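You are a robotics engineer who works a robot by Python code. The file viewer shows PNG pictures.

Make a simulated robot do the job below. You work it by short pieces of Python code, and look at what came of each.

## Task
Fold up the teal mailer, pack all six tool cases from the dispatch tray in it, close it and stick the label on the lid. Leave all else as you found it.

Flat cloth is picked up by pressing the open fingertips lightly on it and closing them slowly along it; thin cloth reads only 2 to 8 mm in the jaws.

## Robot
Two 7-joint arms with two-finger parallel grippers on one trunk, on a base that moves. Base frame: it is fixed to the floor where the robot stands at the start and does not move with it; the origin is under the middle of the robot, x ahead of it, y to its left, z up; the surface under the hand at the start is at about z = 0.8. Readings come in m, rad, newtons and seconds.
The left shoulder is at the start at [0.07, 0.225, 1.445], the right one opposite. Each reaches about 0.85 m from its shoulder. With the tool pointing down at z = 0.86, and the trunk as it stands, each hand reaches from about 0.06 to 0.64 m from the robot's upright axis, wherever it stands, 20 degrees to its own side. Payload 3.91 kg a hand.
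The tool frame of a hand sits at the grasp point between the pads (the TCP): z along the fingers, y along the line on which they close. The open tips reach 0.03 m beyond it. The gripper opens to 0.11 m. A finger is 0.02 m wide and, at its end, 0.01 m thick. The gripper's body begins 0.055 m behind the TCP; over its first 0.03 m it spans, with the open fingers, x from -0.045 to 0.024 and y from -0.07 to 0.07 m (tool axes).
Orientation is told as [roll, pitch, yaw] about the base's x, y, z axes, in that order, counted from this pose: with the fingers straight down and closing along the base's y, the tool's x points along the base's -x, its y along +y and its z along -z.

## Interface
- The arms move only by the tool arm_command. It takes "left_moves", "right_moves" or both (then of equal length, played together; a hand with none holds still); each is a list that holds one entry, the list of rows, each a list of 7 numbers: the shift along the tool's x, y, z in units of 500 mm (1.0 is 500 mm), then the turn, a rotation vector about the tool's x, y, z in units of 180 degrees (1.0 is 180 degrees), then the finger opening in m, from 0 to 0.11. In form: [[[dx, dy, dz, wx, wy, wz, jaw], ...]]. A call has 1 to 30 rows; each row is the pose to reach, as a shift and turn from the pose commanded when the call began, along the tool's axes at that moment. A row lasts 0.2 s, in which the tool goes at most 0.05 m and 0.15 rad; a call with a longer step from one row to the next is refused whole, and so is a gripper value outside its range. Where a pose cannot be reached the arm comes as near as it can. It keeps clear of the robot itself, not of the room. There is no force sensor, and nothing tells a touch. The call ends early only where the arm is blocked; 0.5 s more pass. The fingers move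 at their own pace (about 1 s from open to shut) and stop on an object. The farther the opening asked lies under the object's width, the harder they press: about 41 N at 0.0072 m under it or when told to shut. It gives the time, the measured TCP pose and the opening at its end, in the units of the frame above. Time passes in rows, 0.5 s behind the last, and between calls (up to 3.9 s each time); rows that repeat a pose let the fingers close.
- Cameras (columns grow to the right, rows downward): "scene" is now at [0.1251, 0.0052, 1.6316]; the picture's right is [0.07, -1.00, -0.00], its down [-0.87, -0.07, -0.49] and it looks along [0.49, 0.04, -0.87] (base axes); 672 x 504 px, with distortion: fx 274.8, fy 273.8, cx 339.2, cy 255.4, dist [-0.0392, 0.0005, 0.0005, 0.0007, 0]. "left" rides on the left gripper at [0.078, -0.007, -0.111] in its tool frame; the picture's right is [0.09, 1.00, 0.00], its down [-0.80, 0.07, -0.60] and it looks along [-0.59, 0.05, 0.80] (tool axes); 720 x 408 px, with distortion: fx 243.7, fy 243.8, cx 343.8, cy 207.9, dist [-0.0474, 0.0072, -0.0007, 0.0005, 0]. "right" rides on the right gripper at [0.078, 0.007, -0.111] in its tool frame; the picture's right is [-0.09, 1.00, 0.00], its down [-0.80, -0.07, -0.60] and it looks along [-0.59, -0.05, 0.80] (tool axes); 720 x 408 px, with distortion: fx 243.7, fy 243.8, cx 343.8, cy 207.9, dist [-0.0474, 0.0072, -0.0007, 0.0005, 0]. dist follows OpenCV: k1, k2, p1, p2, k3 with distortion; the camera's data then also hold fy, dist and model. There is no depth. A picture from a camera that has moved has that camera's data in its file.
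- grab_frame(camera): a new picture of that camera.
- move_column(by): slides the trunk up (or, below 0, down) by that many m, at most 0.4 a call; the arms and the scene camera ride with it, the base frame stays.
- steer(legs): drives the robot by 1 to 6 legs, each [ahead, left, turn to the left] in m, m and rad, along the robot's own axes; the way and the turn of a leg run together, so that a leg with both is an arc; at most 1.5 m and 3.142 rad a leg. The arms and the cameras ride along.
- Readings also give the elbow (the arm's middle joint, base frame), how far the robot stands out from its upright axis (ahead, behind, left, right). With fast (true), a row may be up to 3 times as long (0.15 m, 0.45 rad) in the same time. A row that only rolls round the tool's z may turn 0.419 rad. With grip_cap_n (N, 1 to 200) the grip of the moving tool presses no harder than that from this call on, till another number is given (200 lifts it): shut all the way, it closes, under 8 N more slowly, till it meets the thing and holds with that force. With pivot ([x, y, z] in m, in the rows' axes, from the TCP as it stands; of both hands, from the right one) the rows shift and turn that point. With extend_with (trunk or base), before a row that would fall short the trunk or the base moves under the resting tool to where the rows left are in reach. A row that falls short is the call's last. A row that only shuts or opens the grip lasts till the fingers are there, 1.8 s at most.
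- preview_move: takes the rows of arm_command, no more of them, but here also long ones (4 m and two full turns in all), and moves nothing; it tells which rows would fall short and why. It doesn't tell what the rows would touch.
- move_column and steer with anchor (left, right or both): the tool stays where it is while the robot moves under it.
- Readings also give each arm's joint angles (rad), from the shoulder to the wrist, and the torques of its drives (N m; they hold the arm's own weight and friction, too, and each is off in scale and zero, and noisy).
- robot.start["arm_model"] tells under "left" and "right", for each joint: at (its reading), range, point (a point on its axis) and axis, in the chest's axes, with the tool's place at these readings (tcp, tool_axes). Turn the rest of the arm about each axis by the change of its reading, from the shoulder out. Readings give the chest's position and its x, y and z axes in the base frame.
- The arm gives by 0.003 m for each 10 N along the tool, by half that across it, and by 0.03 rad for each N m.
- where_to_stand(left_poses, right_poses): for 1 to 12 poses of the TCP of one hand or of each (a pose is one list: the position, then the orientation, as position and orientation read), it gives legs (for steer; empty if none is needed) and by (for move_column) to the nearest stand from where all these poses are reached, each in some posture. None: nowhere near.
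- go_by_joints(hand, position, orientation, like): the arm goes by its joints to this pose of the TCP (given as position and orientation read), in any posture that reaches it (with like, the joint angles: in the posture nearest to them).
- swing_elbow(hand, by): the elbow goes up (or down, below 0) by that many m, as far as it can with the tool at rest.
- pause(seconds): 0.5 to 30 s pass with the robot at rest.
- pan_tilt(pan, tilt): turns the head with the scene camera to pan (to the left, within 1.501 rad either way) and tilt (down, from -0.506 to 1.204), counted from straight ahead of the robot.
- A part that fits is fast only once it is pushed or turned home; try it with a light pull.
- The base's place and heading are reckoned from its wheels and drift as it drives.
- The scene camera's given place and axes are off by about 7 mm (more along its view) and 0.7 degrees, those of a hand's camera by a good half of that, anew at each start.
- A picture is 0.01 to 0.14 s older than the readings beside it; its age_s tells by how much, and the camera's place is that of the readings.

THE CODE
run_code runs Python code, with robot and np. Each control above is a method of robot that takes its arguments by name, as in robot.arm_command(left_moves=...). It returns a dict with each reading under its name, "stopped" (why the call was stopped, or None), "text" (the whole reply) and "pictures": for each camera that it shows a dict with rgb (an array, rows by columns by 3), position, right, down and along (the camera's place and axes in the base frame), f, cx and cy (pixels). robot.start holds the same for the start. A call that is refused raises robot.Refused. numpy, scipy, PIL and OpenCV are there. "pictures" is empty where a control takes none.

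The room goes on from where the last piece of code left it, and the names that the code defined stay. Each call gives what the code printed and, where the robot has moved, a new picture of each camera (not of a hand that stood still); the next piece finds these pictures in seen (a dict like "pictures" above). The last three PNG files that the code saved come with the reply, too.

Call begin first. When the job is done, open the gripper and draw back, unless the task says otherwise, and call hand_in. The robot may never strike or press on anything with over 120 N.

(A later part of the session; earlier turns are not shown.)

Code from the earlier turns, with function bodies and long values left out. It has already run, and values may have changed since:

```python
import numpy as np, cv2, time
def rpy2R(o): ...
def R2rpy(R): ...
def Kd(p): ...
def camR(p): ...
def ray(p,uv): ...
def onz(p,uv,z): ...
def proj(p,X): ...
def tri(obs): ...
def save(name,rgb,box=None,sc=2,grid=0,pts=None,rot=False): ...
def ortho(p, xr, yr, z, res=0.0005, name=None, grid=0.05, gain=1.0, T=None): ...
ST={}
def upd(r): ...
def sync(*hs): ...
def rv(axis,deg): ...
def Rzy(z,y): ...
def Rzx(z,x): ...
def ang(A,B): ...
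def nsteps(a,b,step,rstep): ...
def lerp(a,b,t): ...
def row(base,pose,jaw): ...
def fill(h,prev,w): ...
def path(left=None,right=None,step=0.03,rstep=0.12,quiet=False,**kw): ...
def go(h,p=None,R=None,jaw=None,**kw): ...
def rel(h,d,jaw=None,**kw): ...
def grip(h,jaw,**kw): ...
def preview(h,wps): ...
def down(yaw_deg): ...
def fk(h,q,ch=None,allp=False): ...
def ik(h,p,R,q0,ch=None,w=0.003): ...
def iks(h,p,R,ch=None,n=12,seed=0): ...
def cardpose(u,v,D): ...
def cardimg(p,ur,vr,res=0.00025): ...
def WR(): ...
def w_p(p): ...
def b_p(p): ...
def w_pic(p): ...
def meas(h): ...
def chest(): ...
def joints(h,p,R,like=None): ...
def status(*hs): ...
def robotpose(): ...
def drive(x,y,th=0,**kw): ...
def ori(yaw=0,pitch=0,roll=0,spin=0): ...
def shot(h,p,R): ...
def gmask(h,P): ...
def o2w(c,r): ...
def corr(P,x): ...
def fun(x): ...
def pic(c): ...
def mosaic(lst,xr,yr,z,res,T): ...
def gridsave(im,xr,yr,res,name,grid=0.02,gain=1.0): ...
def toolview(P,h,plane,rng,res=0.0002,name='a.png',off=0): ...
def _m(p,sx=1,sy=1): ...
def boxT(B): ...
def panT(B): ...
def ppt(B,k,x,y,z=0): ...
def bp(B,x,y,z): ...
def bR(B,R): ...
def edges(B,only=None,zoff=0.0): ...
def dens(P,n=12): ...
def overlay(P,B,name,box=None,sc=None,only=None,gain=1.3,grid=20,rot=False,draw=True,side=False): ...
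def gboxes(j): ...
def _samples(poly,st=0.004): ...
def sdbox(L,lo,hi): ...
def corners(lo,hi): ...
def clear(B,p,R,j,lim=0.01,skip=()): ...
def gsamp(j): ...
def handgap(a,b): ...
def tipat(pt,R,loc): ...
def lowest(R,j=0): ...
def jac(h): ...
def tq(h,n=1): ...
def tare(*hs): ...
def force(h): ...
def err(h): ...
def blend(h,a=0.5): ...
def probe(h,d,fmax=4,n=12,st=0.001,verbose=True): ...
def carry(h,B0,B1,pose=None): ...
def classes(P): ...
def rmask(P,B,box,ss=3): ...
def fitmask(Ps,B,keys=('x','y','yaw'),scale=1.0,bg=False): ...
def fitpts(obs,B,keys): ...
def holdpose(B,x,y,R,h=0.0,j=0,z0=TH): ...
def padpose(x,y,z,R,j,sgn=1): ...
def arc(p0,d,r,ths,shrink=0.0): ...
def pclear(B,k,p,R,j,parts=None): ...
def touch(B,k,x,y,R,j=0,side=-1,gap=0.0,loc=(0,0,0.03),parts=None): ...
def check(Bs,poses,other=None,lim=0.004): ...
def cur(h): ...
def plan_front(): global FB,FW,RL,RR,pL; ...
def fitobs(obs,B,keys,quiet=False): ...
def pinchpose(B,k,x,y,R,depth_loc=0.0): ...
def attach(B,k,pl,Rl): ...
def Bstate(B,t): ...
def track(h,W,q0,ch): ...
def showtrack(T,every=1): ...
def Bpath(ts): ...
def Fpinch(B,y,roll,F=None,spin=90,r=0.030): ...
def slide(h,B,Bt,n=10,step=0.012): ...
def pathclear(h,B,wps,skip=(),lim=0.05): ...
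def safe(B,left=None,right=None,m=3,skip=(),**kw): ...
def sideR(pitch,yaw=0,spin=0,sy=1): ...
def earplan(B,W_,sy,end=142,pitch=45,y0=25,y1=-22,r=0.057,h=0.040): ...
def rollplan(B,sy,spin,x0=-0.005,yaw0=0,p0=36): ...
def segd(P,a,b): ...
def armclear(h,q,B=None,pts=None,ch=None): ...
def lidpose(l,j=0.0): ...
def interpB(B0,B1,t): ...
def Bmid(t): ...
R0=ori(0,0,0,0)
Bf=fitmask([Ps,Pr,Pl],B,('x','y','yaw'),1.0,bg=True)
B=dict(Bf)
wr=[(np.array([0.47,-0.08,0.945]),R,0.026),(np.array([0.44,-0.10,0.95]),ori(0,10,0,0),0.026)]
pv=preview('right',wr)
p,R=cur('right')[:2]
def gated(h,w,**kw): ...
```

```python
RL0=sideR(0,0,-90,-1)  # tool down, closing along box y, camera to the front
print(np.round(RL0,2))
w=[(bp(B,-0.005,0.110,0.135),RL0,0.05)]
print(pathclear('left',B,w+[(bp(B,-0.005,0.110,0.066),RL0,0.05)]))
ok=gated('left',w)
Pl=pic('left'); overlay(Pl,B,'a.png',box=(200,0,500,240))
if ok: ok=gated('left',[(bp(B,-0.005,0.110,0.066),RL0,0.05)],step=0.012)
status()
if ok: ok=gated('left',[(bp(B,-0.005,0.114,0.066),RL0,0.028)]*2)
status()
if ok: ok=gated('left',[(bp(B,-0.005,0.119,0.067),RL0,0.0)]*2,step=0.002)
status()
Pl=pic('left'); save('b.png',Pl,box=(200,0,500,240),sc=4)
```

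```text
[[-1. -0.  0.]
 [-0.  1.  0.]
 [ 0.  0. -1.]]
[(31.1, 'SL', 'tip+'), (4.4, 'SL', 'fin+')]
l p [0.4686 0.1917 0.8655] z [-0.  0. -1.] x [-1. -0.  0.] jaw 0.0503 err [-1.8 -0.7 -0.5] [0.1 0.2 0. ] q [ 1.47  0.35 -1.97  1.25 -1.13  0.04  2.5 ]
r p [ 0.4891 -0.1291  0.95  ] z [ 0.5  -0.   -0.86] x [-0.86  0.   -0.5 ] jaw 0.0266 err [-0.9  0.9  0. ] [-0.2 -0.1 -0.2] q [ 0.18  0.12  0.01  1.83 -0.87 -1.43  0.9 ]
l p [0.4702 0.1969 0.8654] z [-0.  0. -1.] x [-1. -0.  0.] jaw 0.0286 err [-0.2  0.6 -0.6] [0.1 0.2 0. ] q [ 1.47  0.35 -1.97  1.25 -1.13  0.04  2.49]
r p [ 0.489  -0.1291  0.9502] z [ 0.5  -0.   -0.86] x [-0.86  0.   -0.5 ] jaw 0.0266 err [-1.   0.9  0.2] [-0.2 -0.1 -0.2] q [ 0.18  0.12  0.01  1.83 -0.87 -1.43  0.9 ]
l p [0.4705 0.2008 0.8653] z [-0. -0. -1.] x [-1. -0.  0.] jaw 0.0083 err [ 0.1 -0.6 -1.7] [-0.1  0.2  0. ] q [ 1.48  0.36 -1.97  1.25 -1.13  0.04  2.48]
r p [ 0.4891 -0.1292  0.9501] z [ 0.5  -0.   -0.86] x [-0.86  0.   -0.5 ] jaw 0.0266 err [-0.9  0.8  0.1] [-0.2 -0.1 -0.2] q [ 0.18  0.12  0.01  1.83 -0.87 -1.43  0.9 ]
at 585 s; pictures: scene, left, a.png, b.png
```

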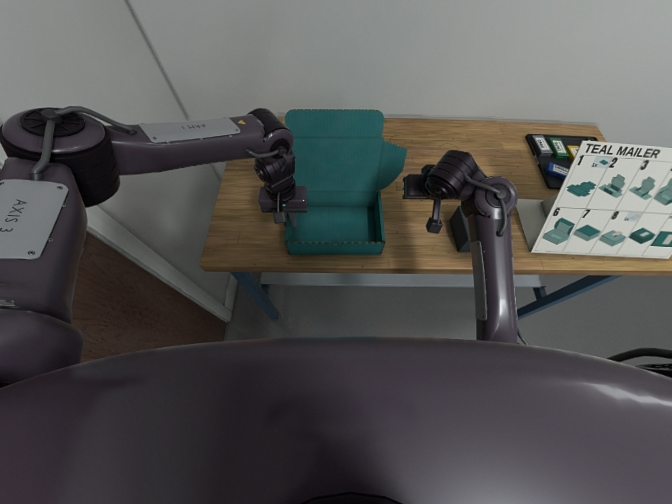

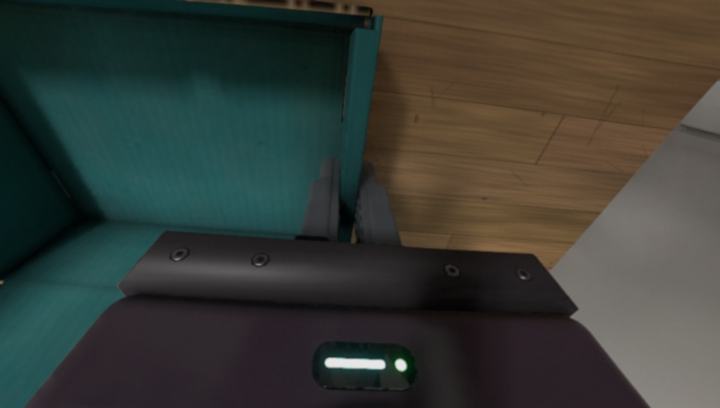

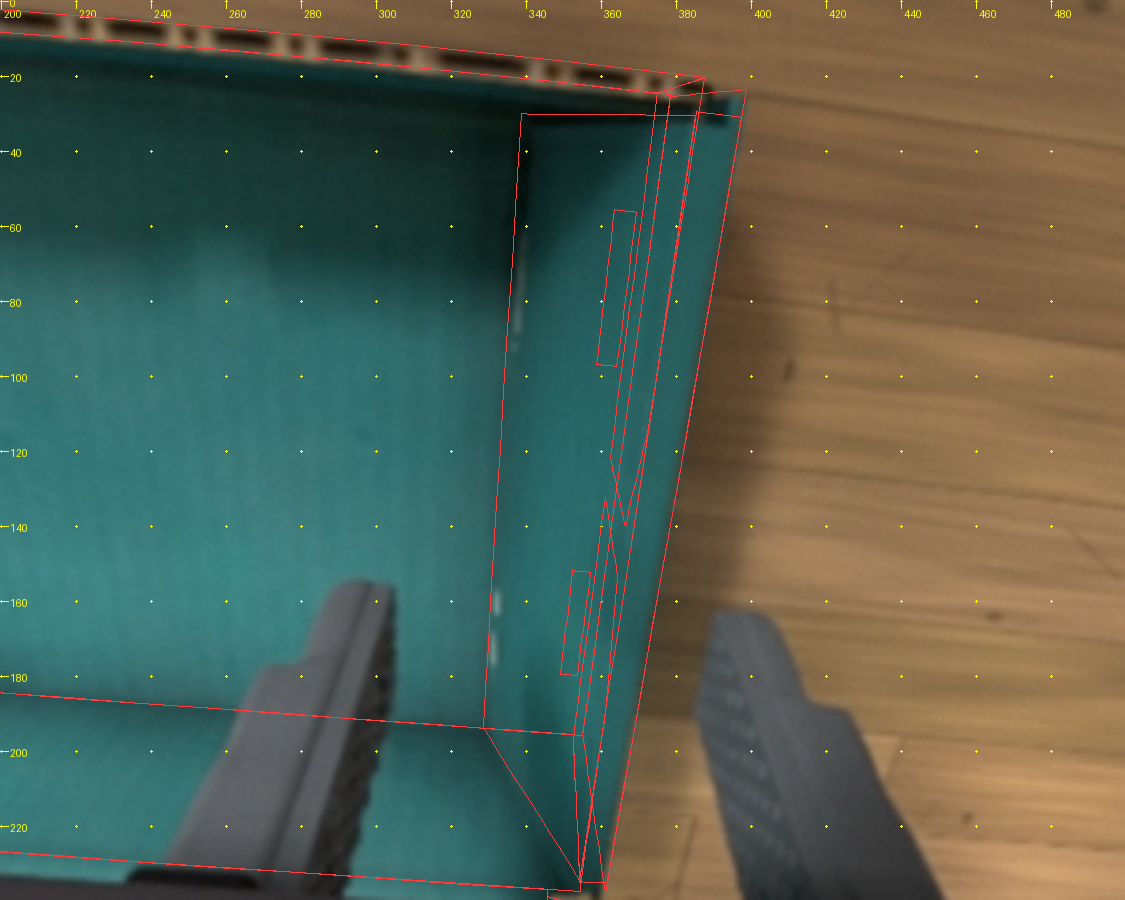

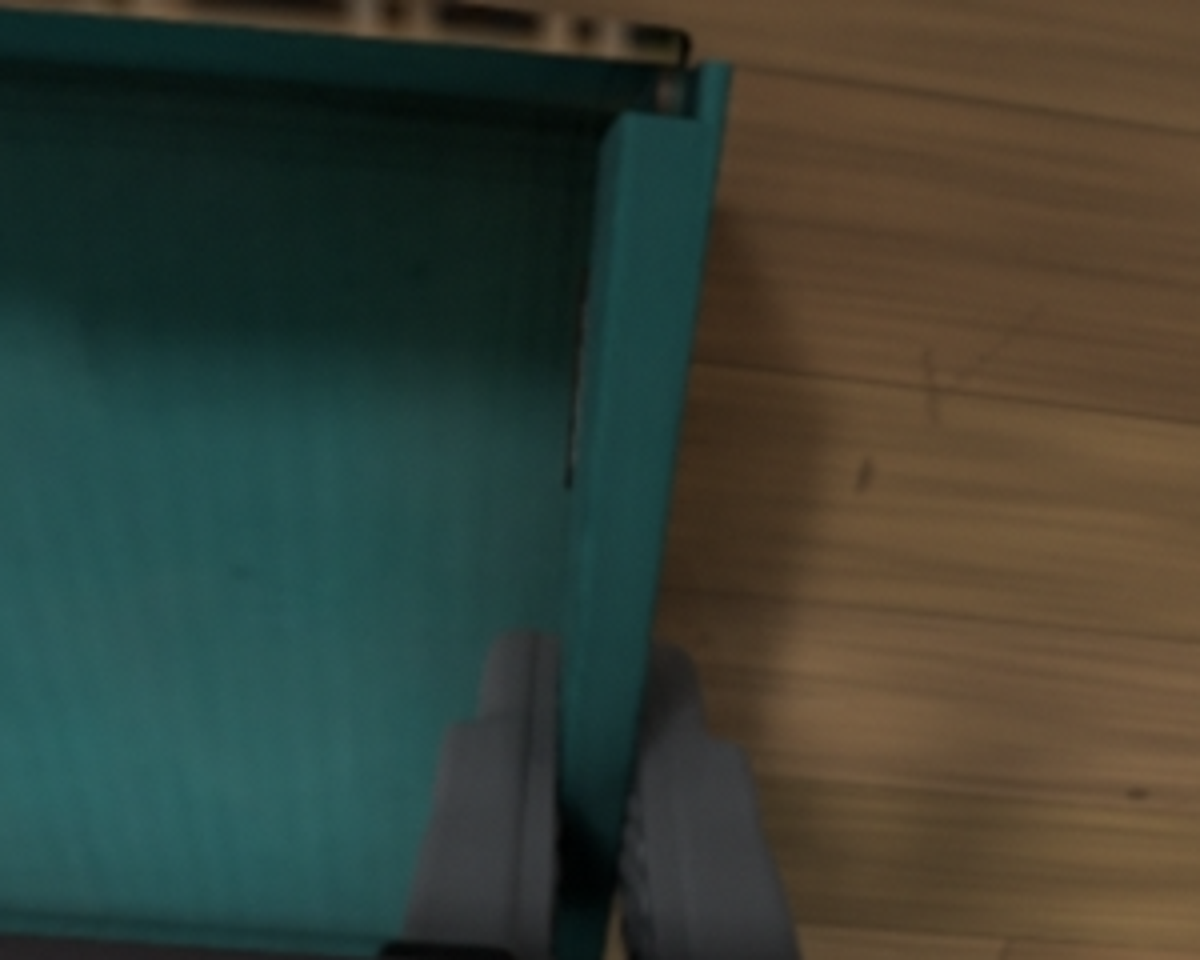

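```python
w=[(np.array([0.49,-0.04,0.94]),ori(15,25,10,0),0.026)]
print(pathclear('right',B,w)); print(gated('right',w))
Pr=pic('right'); save('a.png',Pr,box=(440,0,720,240),sc=4)
p,R=cur('left')[:2]
path(left=[(p,R,0.0)]*3,quiet=True,grip_cap_n=25)
tare('left')
for i in range(6):
    p=p-np.array([0,0,0.003])
    ok=path(left=[(p,R,0.0)],step=0.002,quiet=True)
    print(i,ok,np.round(meas('left')[0],4),np.round(force('left'),1),ST['left_grip_width'])
    if not ok or abs(force('left')[2])>40: break
Pr=pic('right'); save('b.png',Pr,box=(440,0,720,240),sc=4)
for cap in (20,16,10,6):
    path(left=[(p,R,0.0)]*3,quiet=True,grip_cap_n=cap)
    print(cap,np.round(meas('left')[0],4),np.round(force('left'),1),ST['left_grip_width'])
path(left=[(p,R,0.018)]*3,quiet=True,grip_cap_n=200); status()
Pr=pic('right'); save('c.png',Pr,box=(440,0,720,240),sc=4)
```

```text
[(32.4, 'SR', 'tip-')]
True
0 True [0.4715 0.2008 0.8664] [0.8 1.1 5.3] 0.0087
1 True [0.4713 0.2004 0.8664] [-2.7  1.8 12.8] 0.0087
2 True [0.4713 0.2004 0.8664] [-1.7  2.3 17.4] 0.0087
3 True [0.4713 0.2004 0.8664] [-2.2  3.  24. ] 0.0087
4 True [0.4701 0.2006 0.8659] [-3.6  3.7 29.6] 0.0091
5 True [0.4716 0.1997 0.862 ] [-4.4  4.8 31. ] 0.0093
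20 [0.4721 0.1988 0.8589] [-2.6  3.  23.4] 0.0088
16 [0.4721 0.1986 0.8587] [-2.5  2.9 21.6] 0.0089
10 [0.4709 0.1987 0.8549] [ 0.2  0.  10.6] 0.0094
6 [0.4709 0.1987 0.8549] [-0.1 -0.  11.5] 0.0094
l p [0.4723 0.1995 0.8499] z [-0.01  0.   -1.  ] x [-1.   -0.01  0.01] jaw 0.0183 err [ 1.9 -1.9  0.9] [0.2 0.3 0.2] q [ 1.45  0.34 -1.99  1.21 -1.1   0.05  2.48]
r p [ 0.4875 -0.0407  0.9401] z [ 0.36  0.27 -0.89] x [-0.87 -0.23 -0.43] jaw 0.0266 err [-2.5 -0.7  0.1] [-0.1 -0.3 -0.1] q [ 0.84  0.67 -0.94  1.65 -1.19 -0.57  1.83]
at 597 s; pictures: scene, right, left, a.png, b.png, c.png
```

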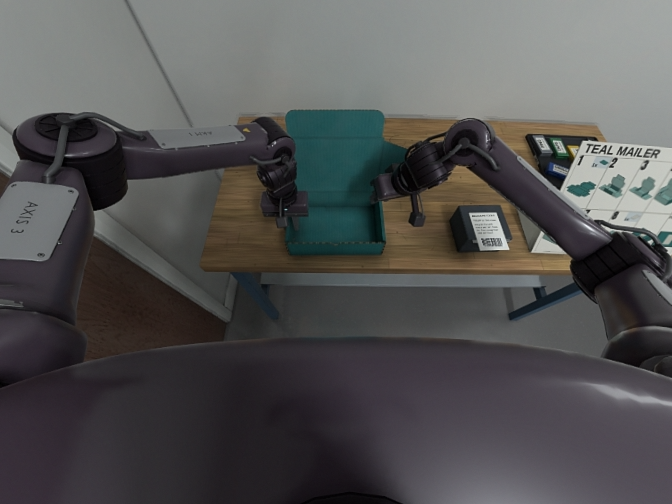

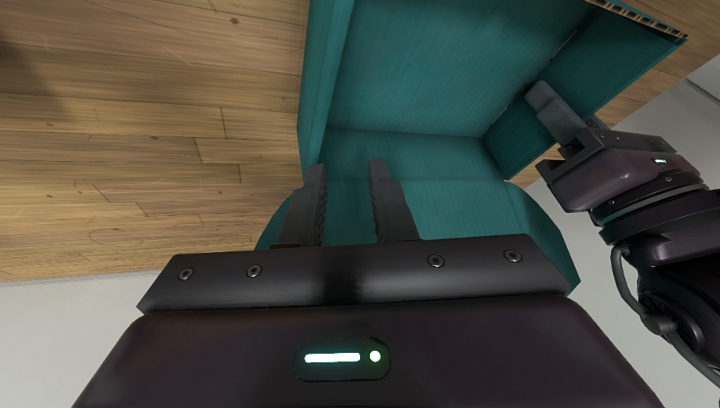

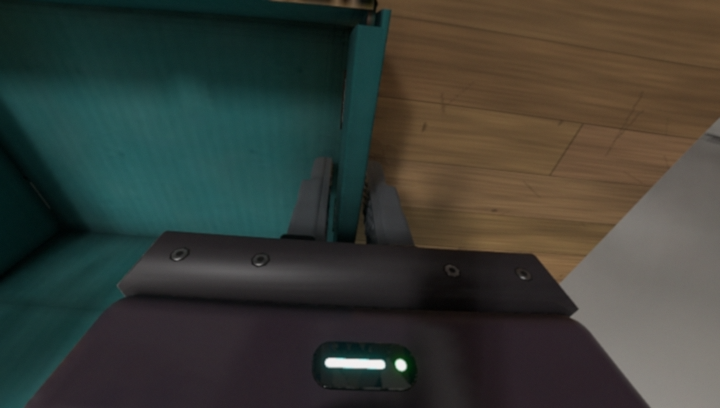

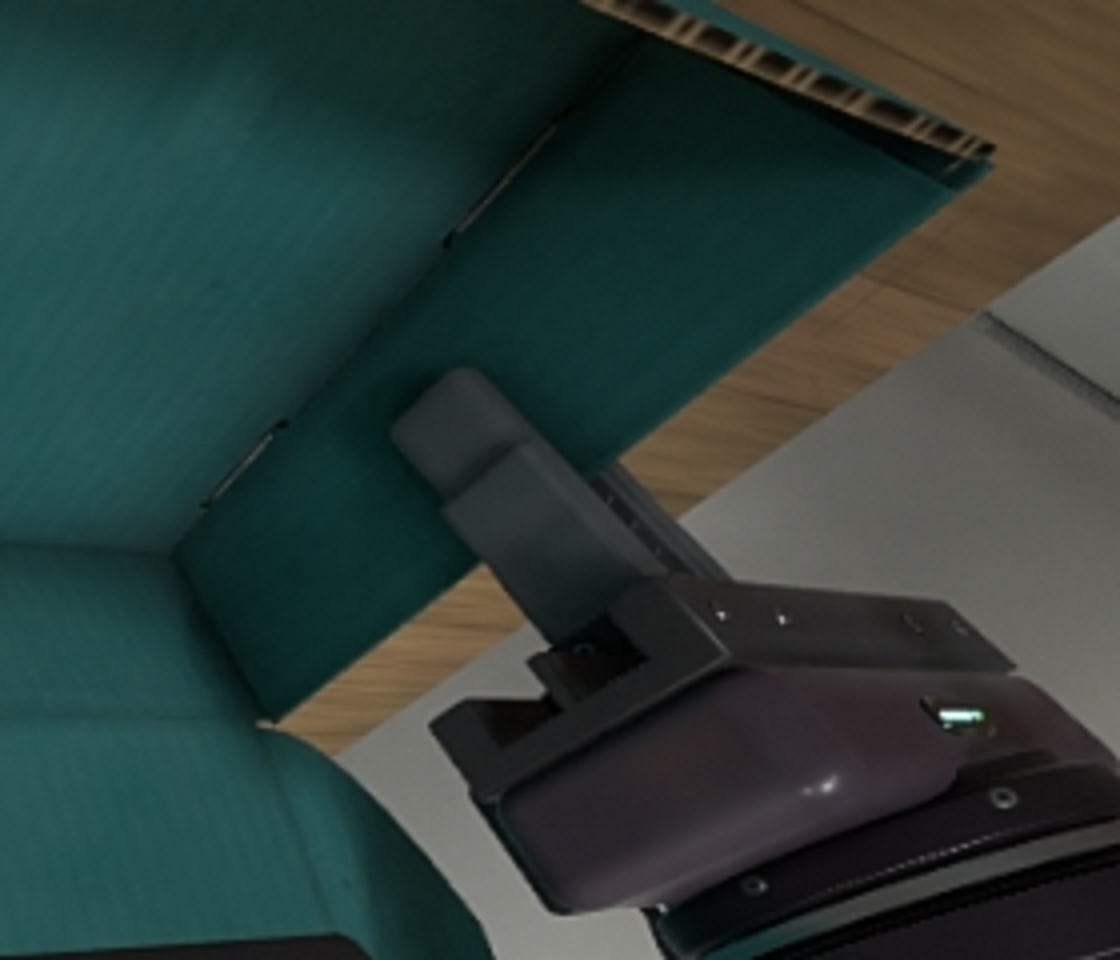

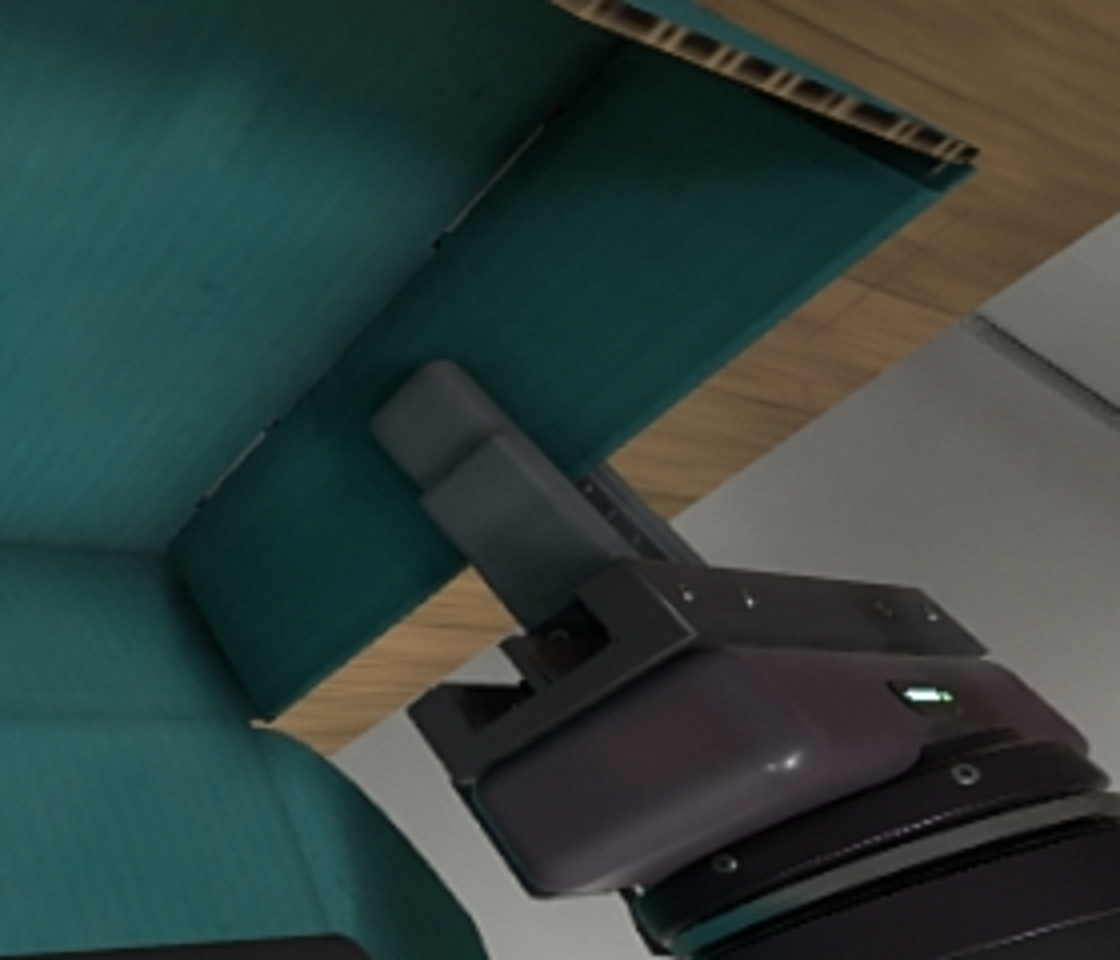

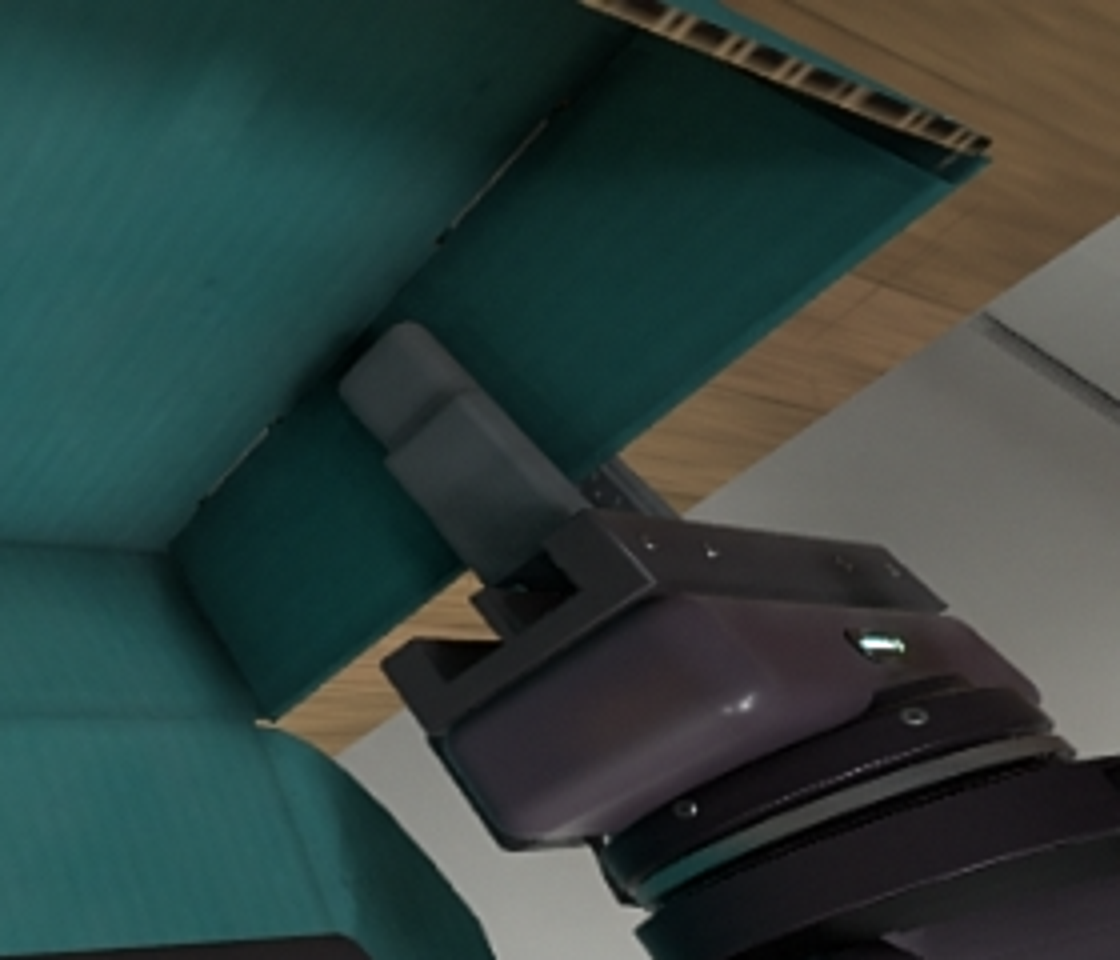

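```python
B.update(SL=90,IL=90,spL=90)
p,R=cur('left')[:2]
ok=path(left=[(p,R,0.028)],quiet=True)
ok=ok and path(left=[(p+[0,0,0.09],R,0.028)],step=0.015,quiet=True)
Pl=pic('left');Pr=pic('right');Ps=pic('scene')
save('a.png',Pr,box=(280,0,720,240),sc=3); save('b.png',Pl,box=(0,0,440,240),sc=3)
B=fitmask([Ps,Pr,Pl],B,('x','y','yaw','lid'),1.0,bg=True)
print(ST['right_elbow'],ST['left_elbow'])
if ok: ok=gated('left',[(np.array([0.38,0.26,0.97]),R0,0.06)])
if ok: ok=gated('right',[(np.array([0.40,-0.12,0.97]),ori(0,10,0,0),0.06)])
status()
if ok:
    upd(robot.move_column(by=0.15)); sync('left','right'); status(); print(ST['chest position'])
```

```text
fit {'x': 0.4772, 'y': 0.0767, 'yaw': 0.655, 'lid': -7.9663} 6594
[0.1601, -0.3452, 1.1398] [0.3256, 0.3726, 1.2929]
l p [0.3804 0.2579 0.9712] z [ 0.  0. -1.] x [-1.  0. -0.] jaw 0.0603 err [ 0.4 -2.1  1.2] [ 0.3 -0.2 -0.1] q [ 1.72  0.76 -1.96  1.88 -1.26  0.01  2.66]
r p [ 0.3985 -0.1205  0.969 ] z [ 0.17  0.   -0.98] x [-0.98 -0.   -0.17] jaw 0.0604 err [-1.5 -0.5 -1. ] [0.1 0.  0.2] q [ 1.27  0.86 -1.42  1.9  -1.47 -0.36  2.57]
l p [0.3809 0.2599 1.1192] z [ 0.  0. -1.] x [-1.  0. -0.] jaw 0.0603 err [0. 0. 0.] [0. 0. 0.] q [ 1.72  0.76 -1.96  1.88 -1.27  0.01  2.66]
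r p [ 0.3996 -0.1209  1.1182] z [ 0.17  0.   -0.98] x [-0.98 -0.   -0.17] jaw 0.0604 err [0. 0. 0.] [0. 0. 0.] q [ 1.29  0.87 -1.44  1.91 -1.46 -0.35  2.57]
[-0.0537, 0.0744, 1.4435]
at 606 s; pictures: scene, right, left, a.png, b.png
```

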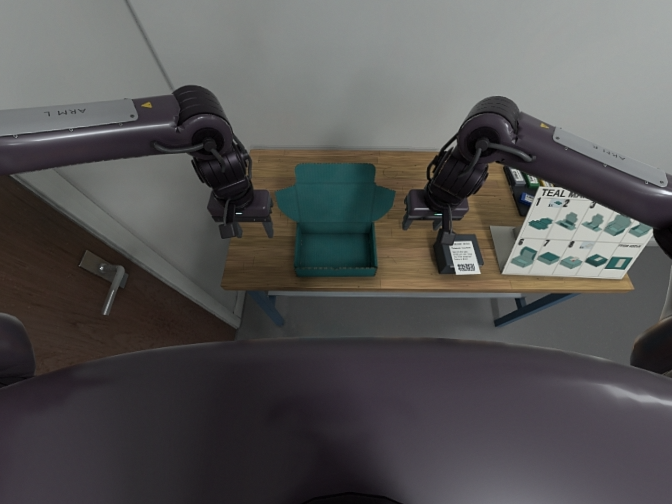

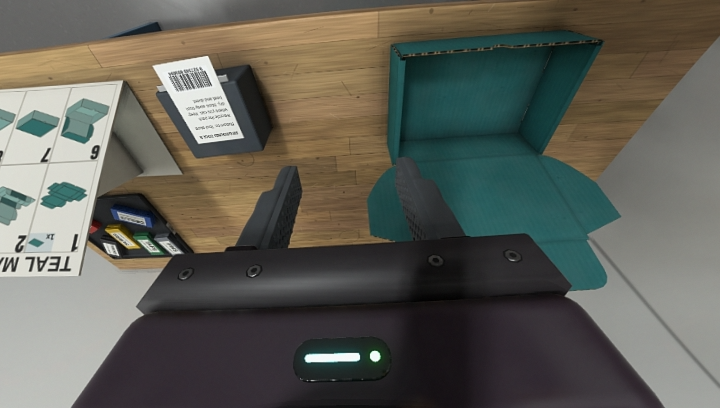

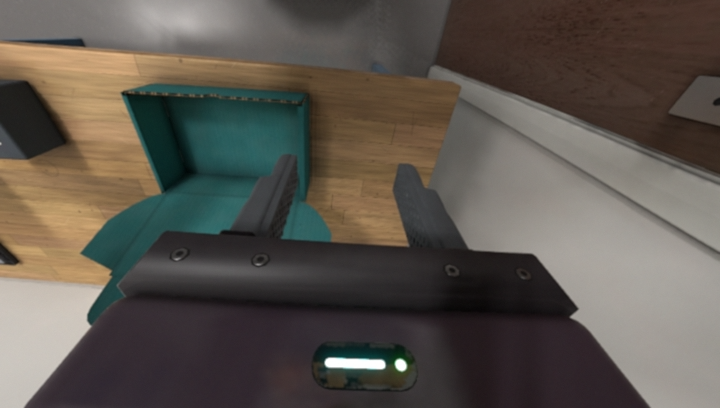

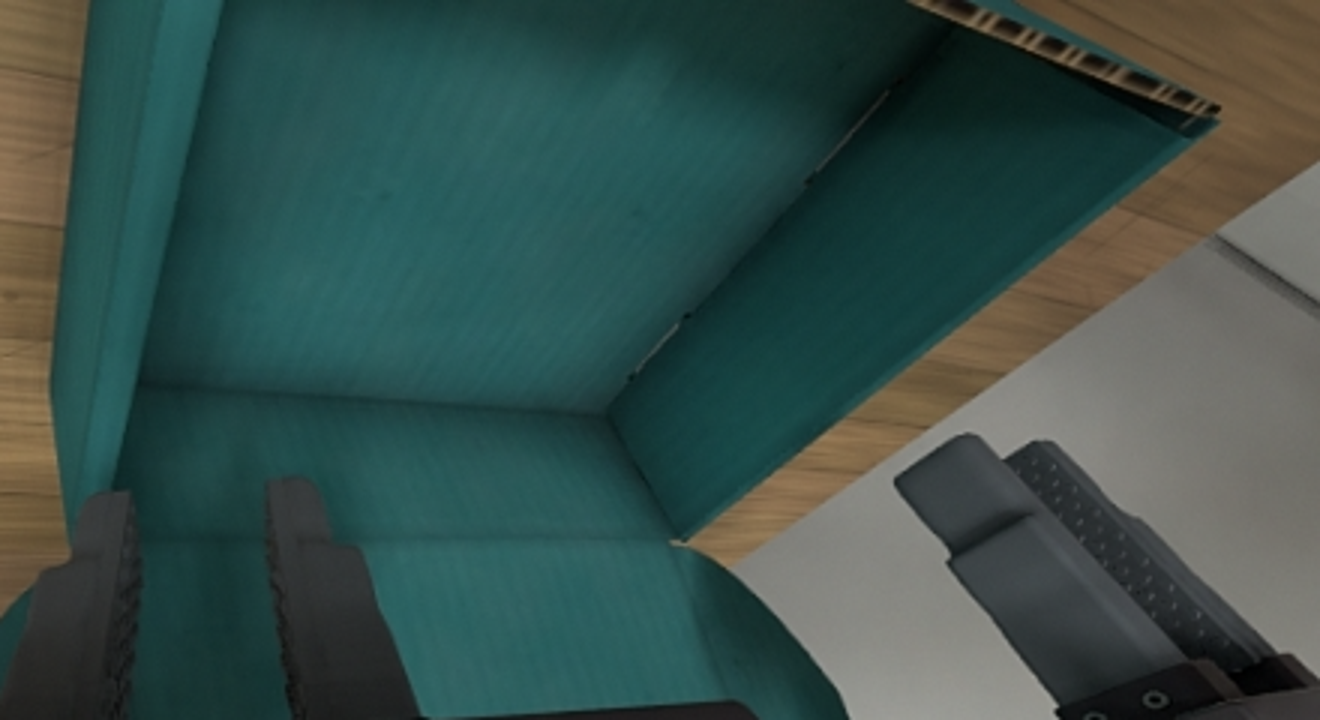

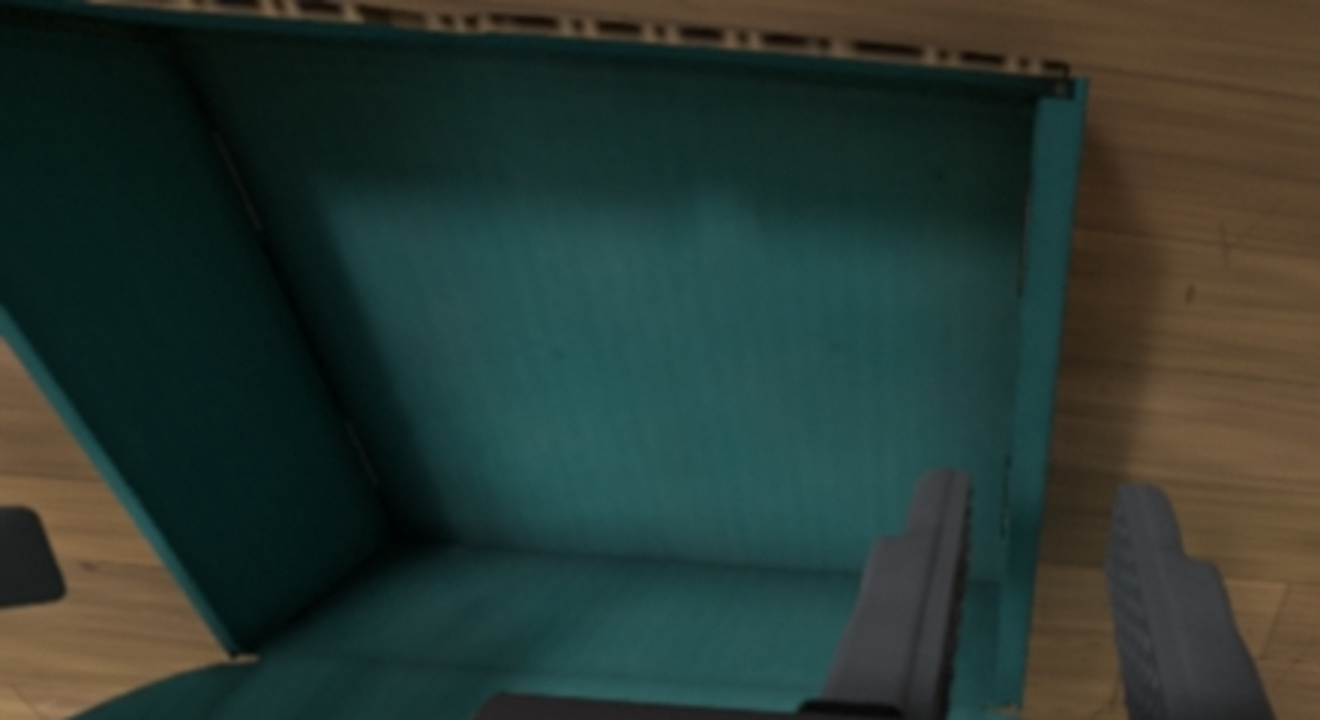

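```python
drive(-0.07,-0.50,0); status()
Ps=pic('scene'); save('a.png',Ps)
upd(robot.pan_tilt(pan=-0.9,tilt=0.9)); Ps2=pic('scene'); save('b.png',Ps2)
upd(robot.pan_tilt(pan=0,tilt=1.0))
```

```text
None [-0.0659 -0.4981  0.01  ] [0.499, 0.265, 0.495, 0.508]
l p [ 0.3812 -0.3064  1.1203] z [ 0.  0. -1.] x [-1. -0. -0.] jaw 0.0603 err [0. 0. 0.] [0. 0. 0.] q [ 1.72  0.76 -1.96  1.88 -1.27  0.01  2.66]
r p [ 0.4007 -0.6866  1.1193] z [ 0.17  0.   -0.98] x [-0.98 -0.01 -0.17] jaw 0.0604 err [0. 0. 0.] [0. 0. 0.] q [ 1.29  0.87 -1.43  1.91 -1.46 -0.34  2.57]
at 613 s; pictures: scene, right, left, a.png, b.png
```

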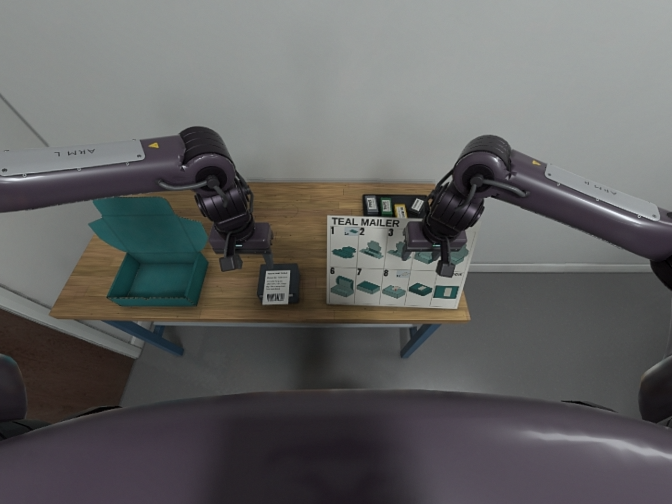

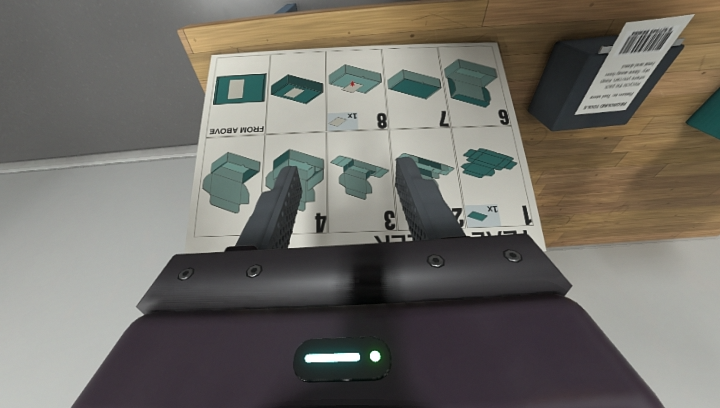

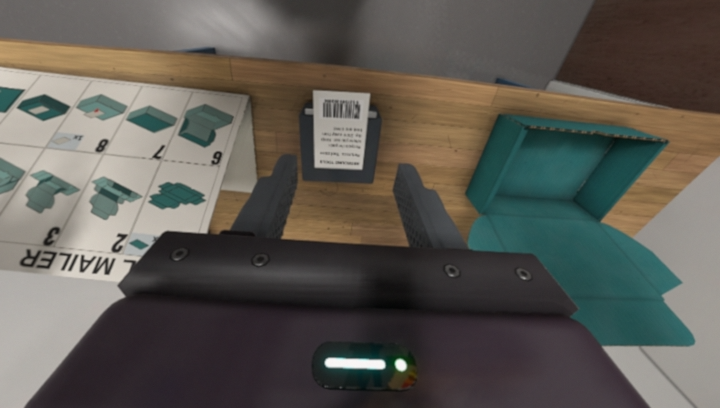

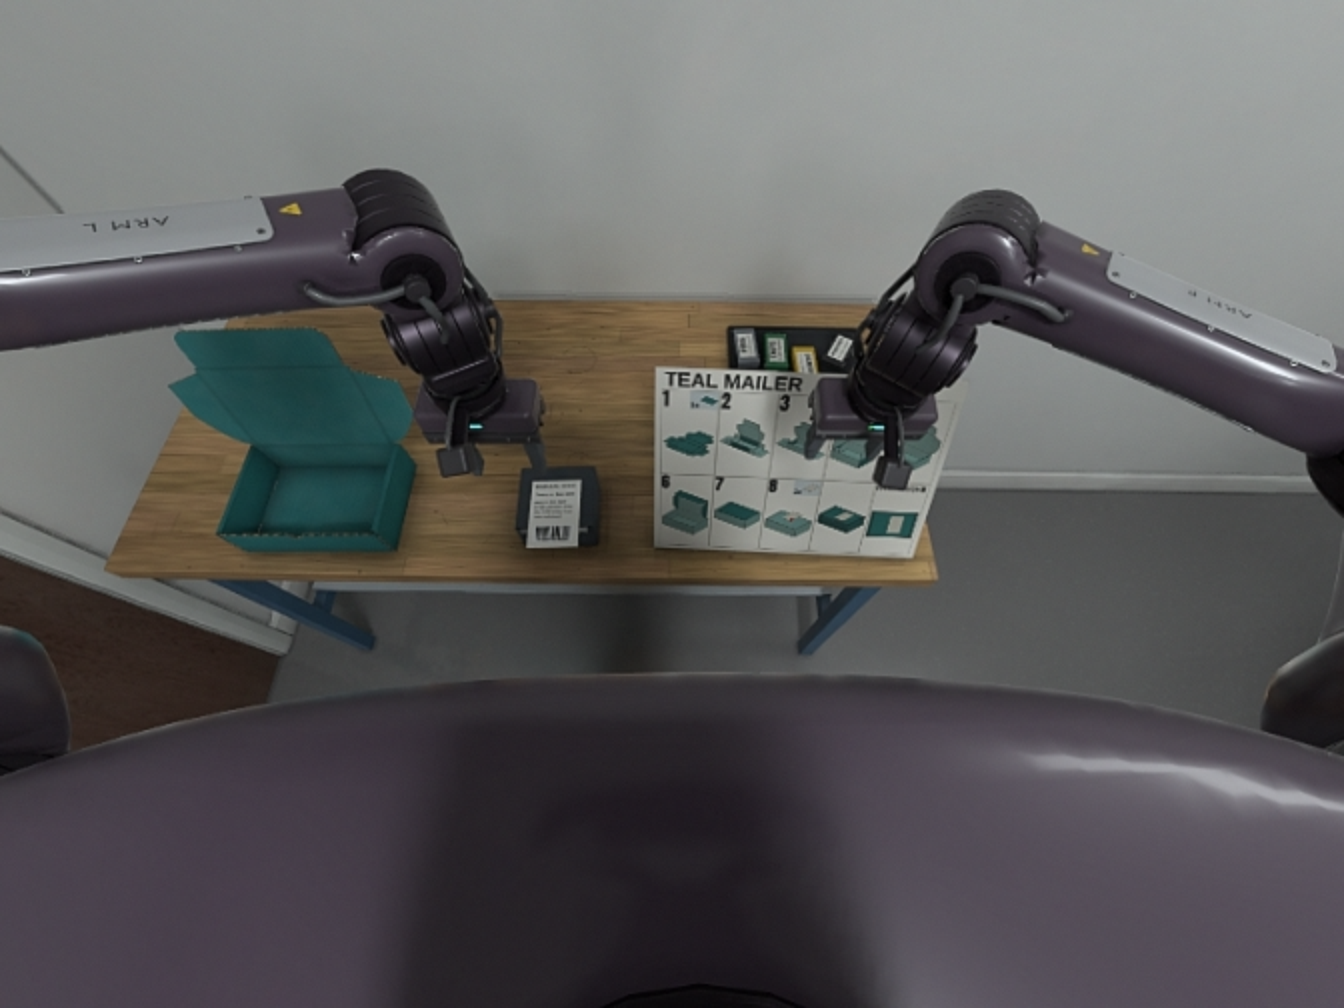

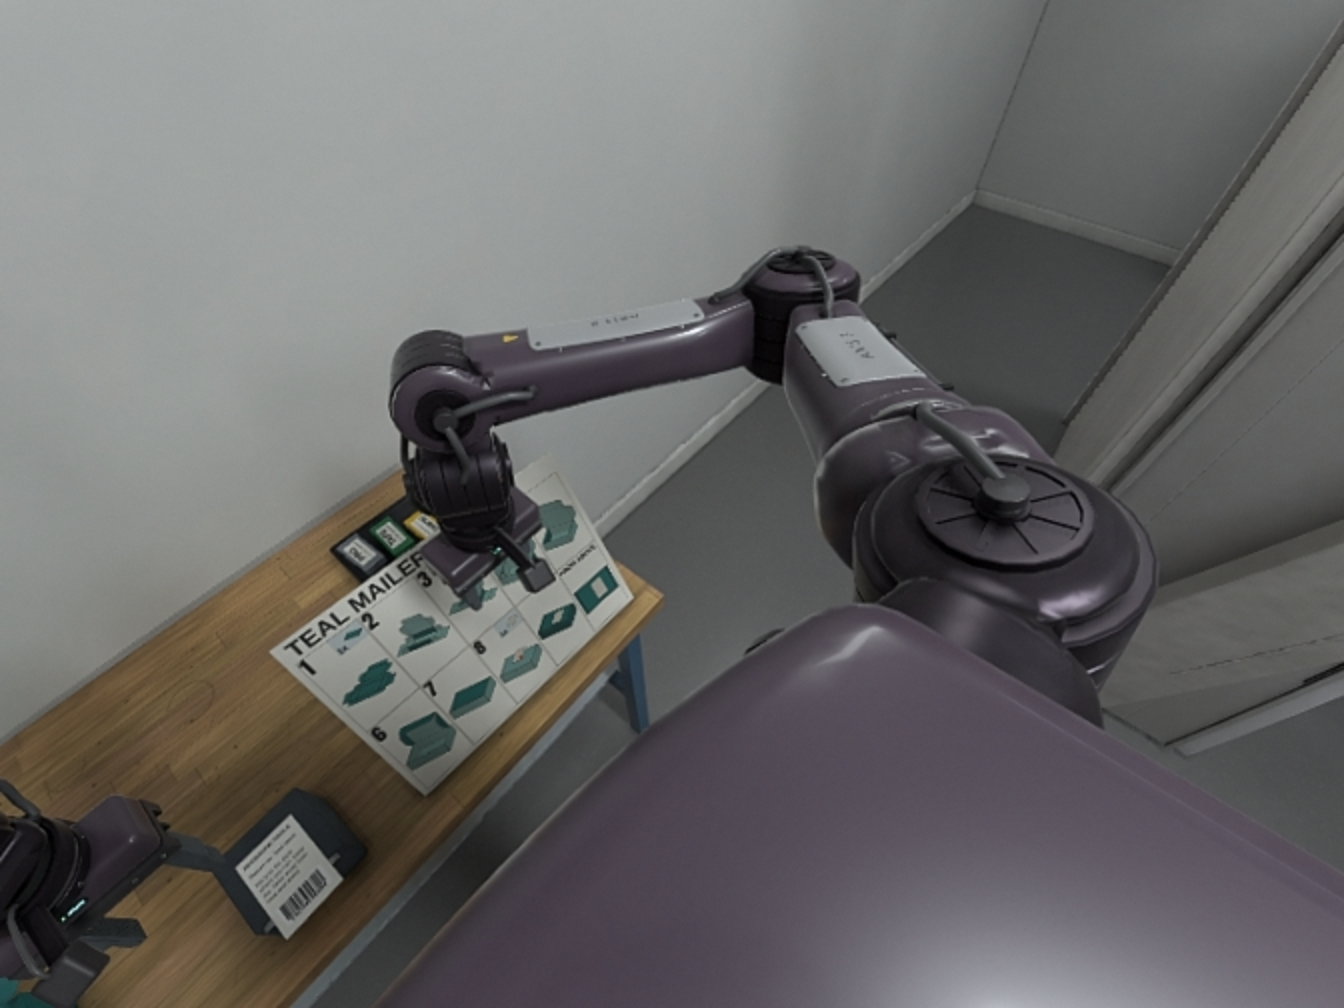

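```python
for uv in [(530,211),(585,375),(553,353),(487,101),(320,366),(310,270),(672,335)]:
    print(uv,np.round(onz(Ps2,uv,0.0),3))
for uv in [(469,289),(327,273),(459,279),(364,164)]:
    print(uv,np.round(onz(Ps,uv,0.8),3))
upd(robot.pan_tilt(pan=-1.45,tilt=0.6)); Ps3=pic('scene'); save('a.png',Ps3)
upd(robot.pan_tilt(pan=0,tilt=1.0))
w=[(np.array([0.48,-0.70,1.16]),ori(0,15,0,0),0.11),(np.array([0.62,-0.73,1.16]),ori(0,25,0,0),0.11)]
print(preview('right',w))
```

```text
(530, 211) [-0.189 -3.057  0.   ]
(585, 375) [-0.856 -1.785  0.   ]
(553, 353) [-0.664 -1.805  0.   ]
(487, 101) [ 0.94  -5.139  0.   ]
(320, 366) [ 0.408 -0.867  0.   ]
(310, 270) [ 0.912 -1.338 -0.   ]
(672, 335) [-1.306 -2.44   0.   ]
(469, 289) [ 0.355 -0.923  0.8  ]
(327, 273) [ 0.409 -0.462  0.8  ]
(459, 279) [ 0.39  -0.897  0.8  ]
(364, 164) [ 0.896 -0.603  0.8  ]
every row is in reach
at 617 s; pictures: scene, a.png
```

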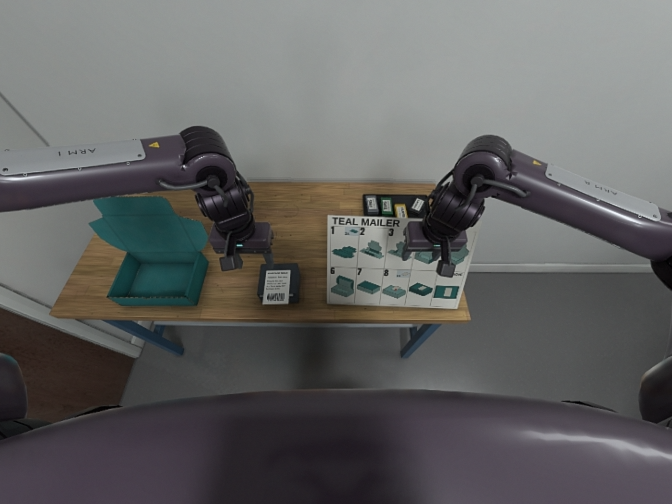

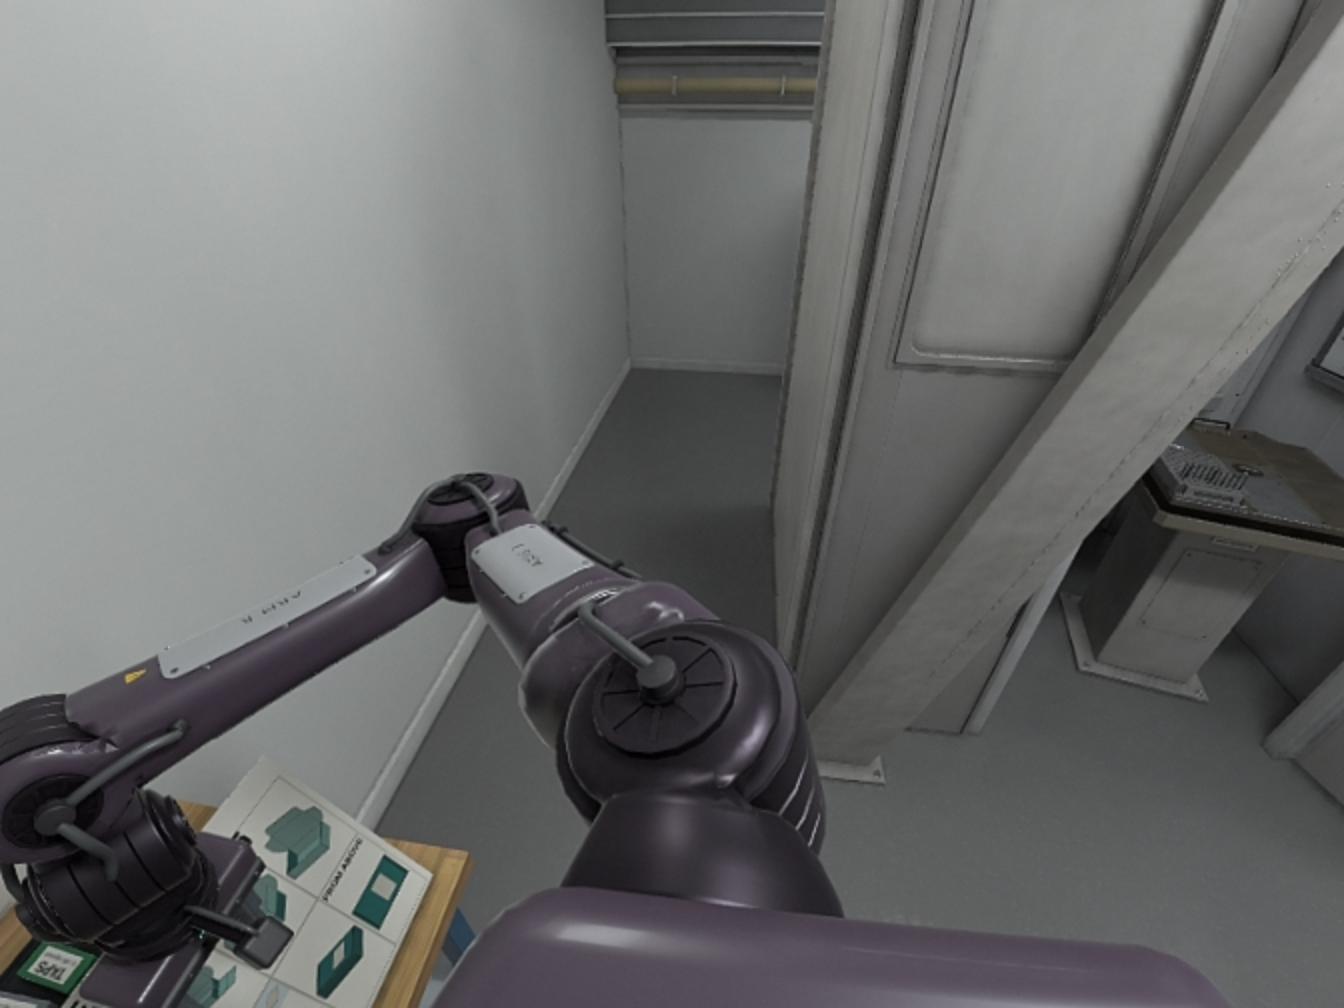

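```python
ok=gated('right',w); status()
if ok:
    w2=[(np.array([0.70,-0.73,1.17]),ori(0,25,0,0),0.11)]
    ok=gated('right',w2); status()
PT1=pic('right'); save('a.png',PT1,box=(160,0,560,260),sc=3.5,rot=True)
```

```text
l p [ 0.3812 -0.3085  1.12  ] z [ 0.  0. -1.] x [-1. -0. -0.] jaw 0.0603 err [-0.1 -2.1 -0.3] [0.1 0.  0. ] q [ 1.74  0.77 -1.95  1.89 -1.28  0.02  2.67]
r p [ 0.6213 -0.7294  1.1602] z [ 0.42  0.   -0.91] x [-0.91 -0.   -0.42] jaw 0.1097 err [1.3 0.6 0.2] [0.1 0.  0.3] q [ 1.58  0.63 -1.71  1.21 -1.08 -0.19  2.13]
l p [ 0.381  -0.3084  1.1201] z [ 0.  0. -1.] x [-1. -0. -0.] jaw 0.0603 err [-0.3 -2.  -0.2] [0.1 0.  0. ] q [ 1.74  0.77 -1.95  1.89 -1.28  0.02  2.67]
r p [ 0.6983 -0.7307  1.1697] z [ 0.42  0.   -0.91] x [-0.91 -0.   -0.42] jaw 0.1097 err [-1.7 -0.7 -0.3] [ 0.1 -0.1  0.2] q [ 1.57  0.29 -1.74  0.56 -1.06  0.01  1.89]
at 622 s; pictures: scene, right, a.png
```

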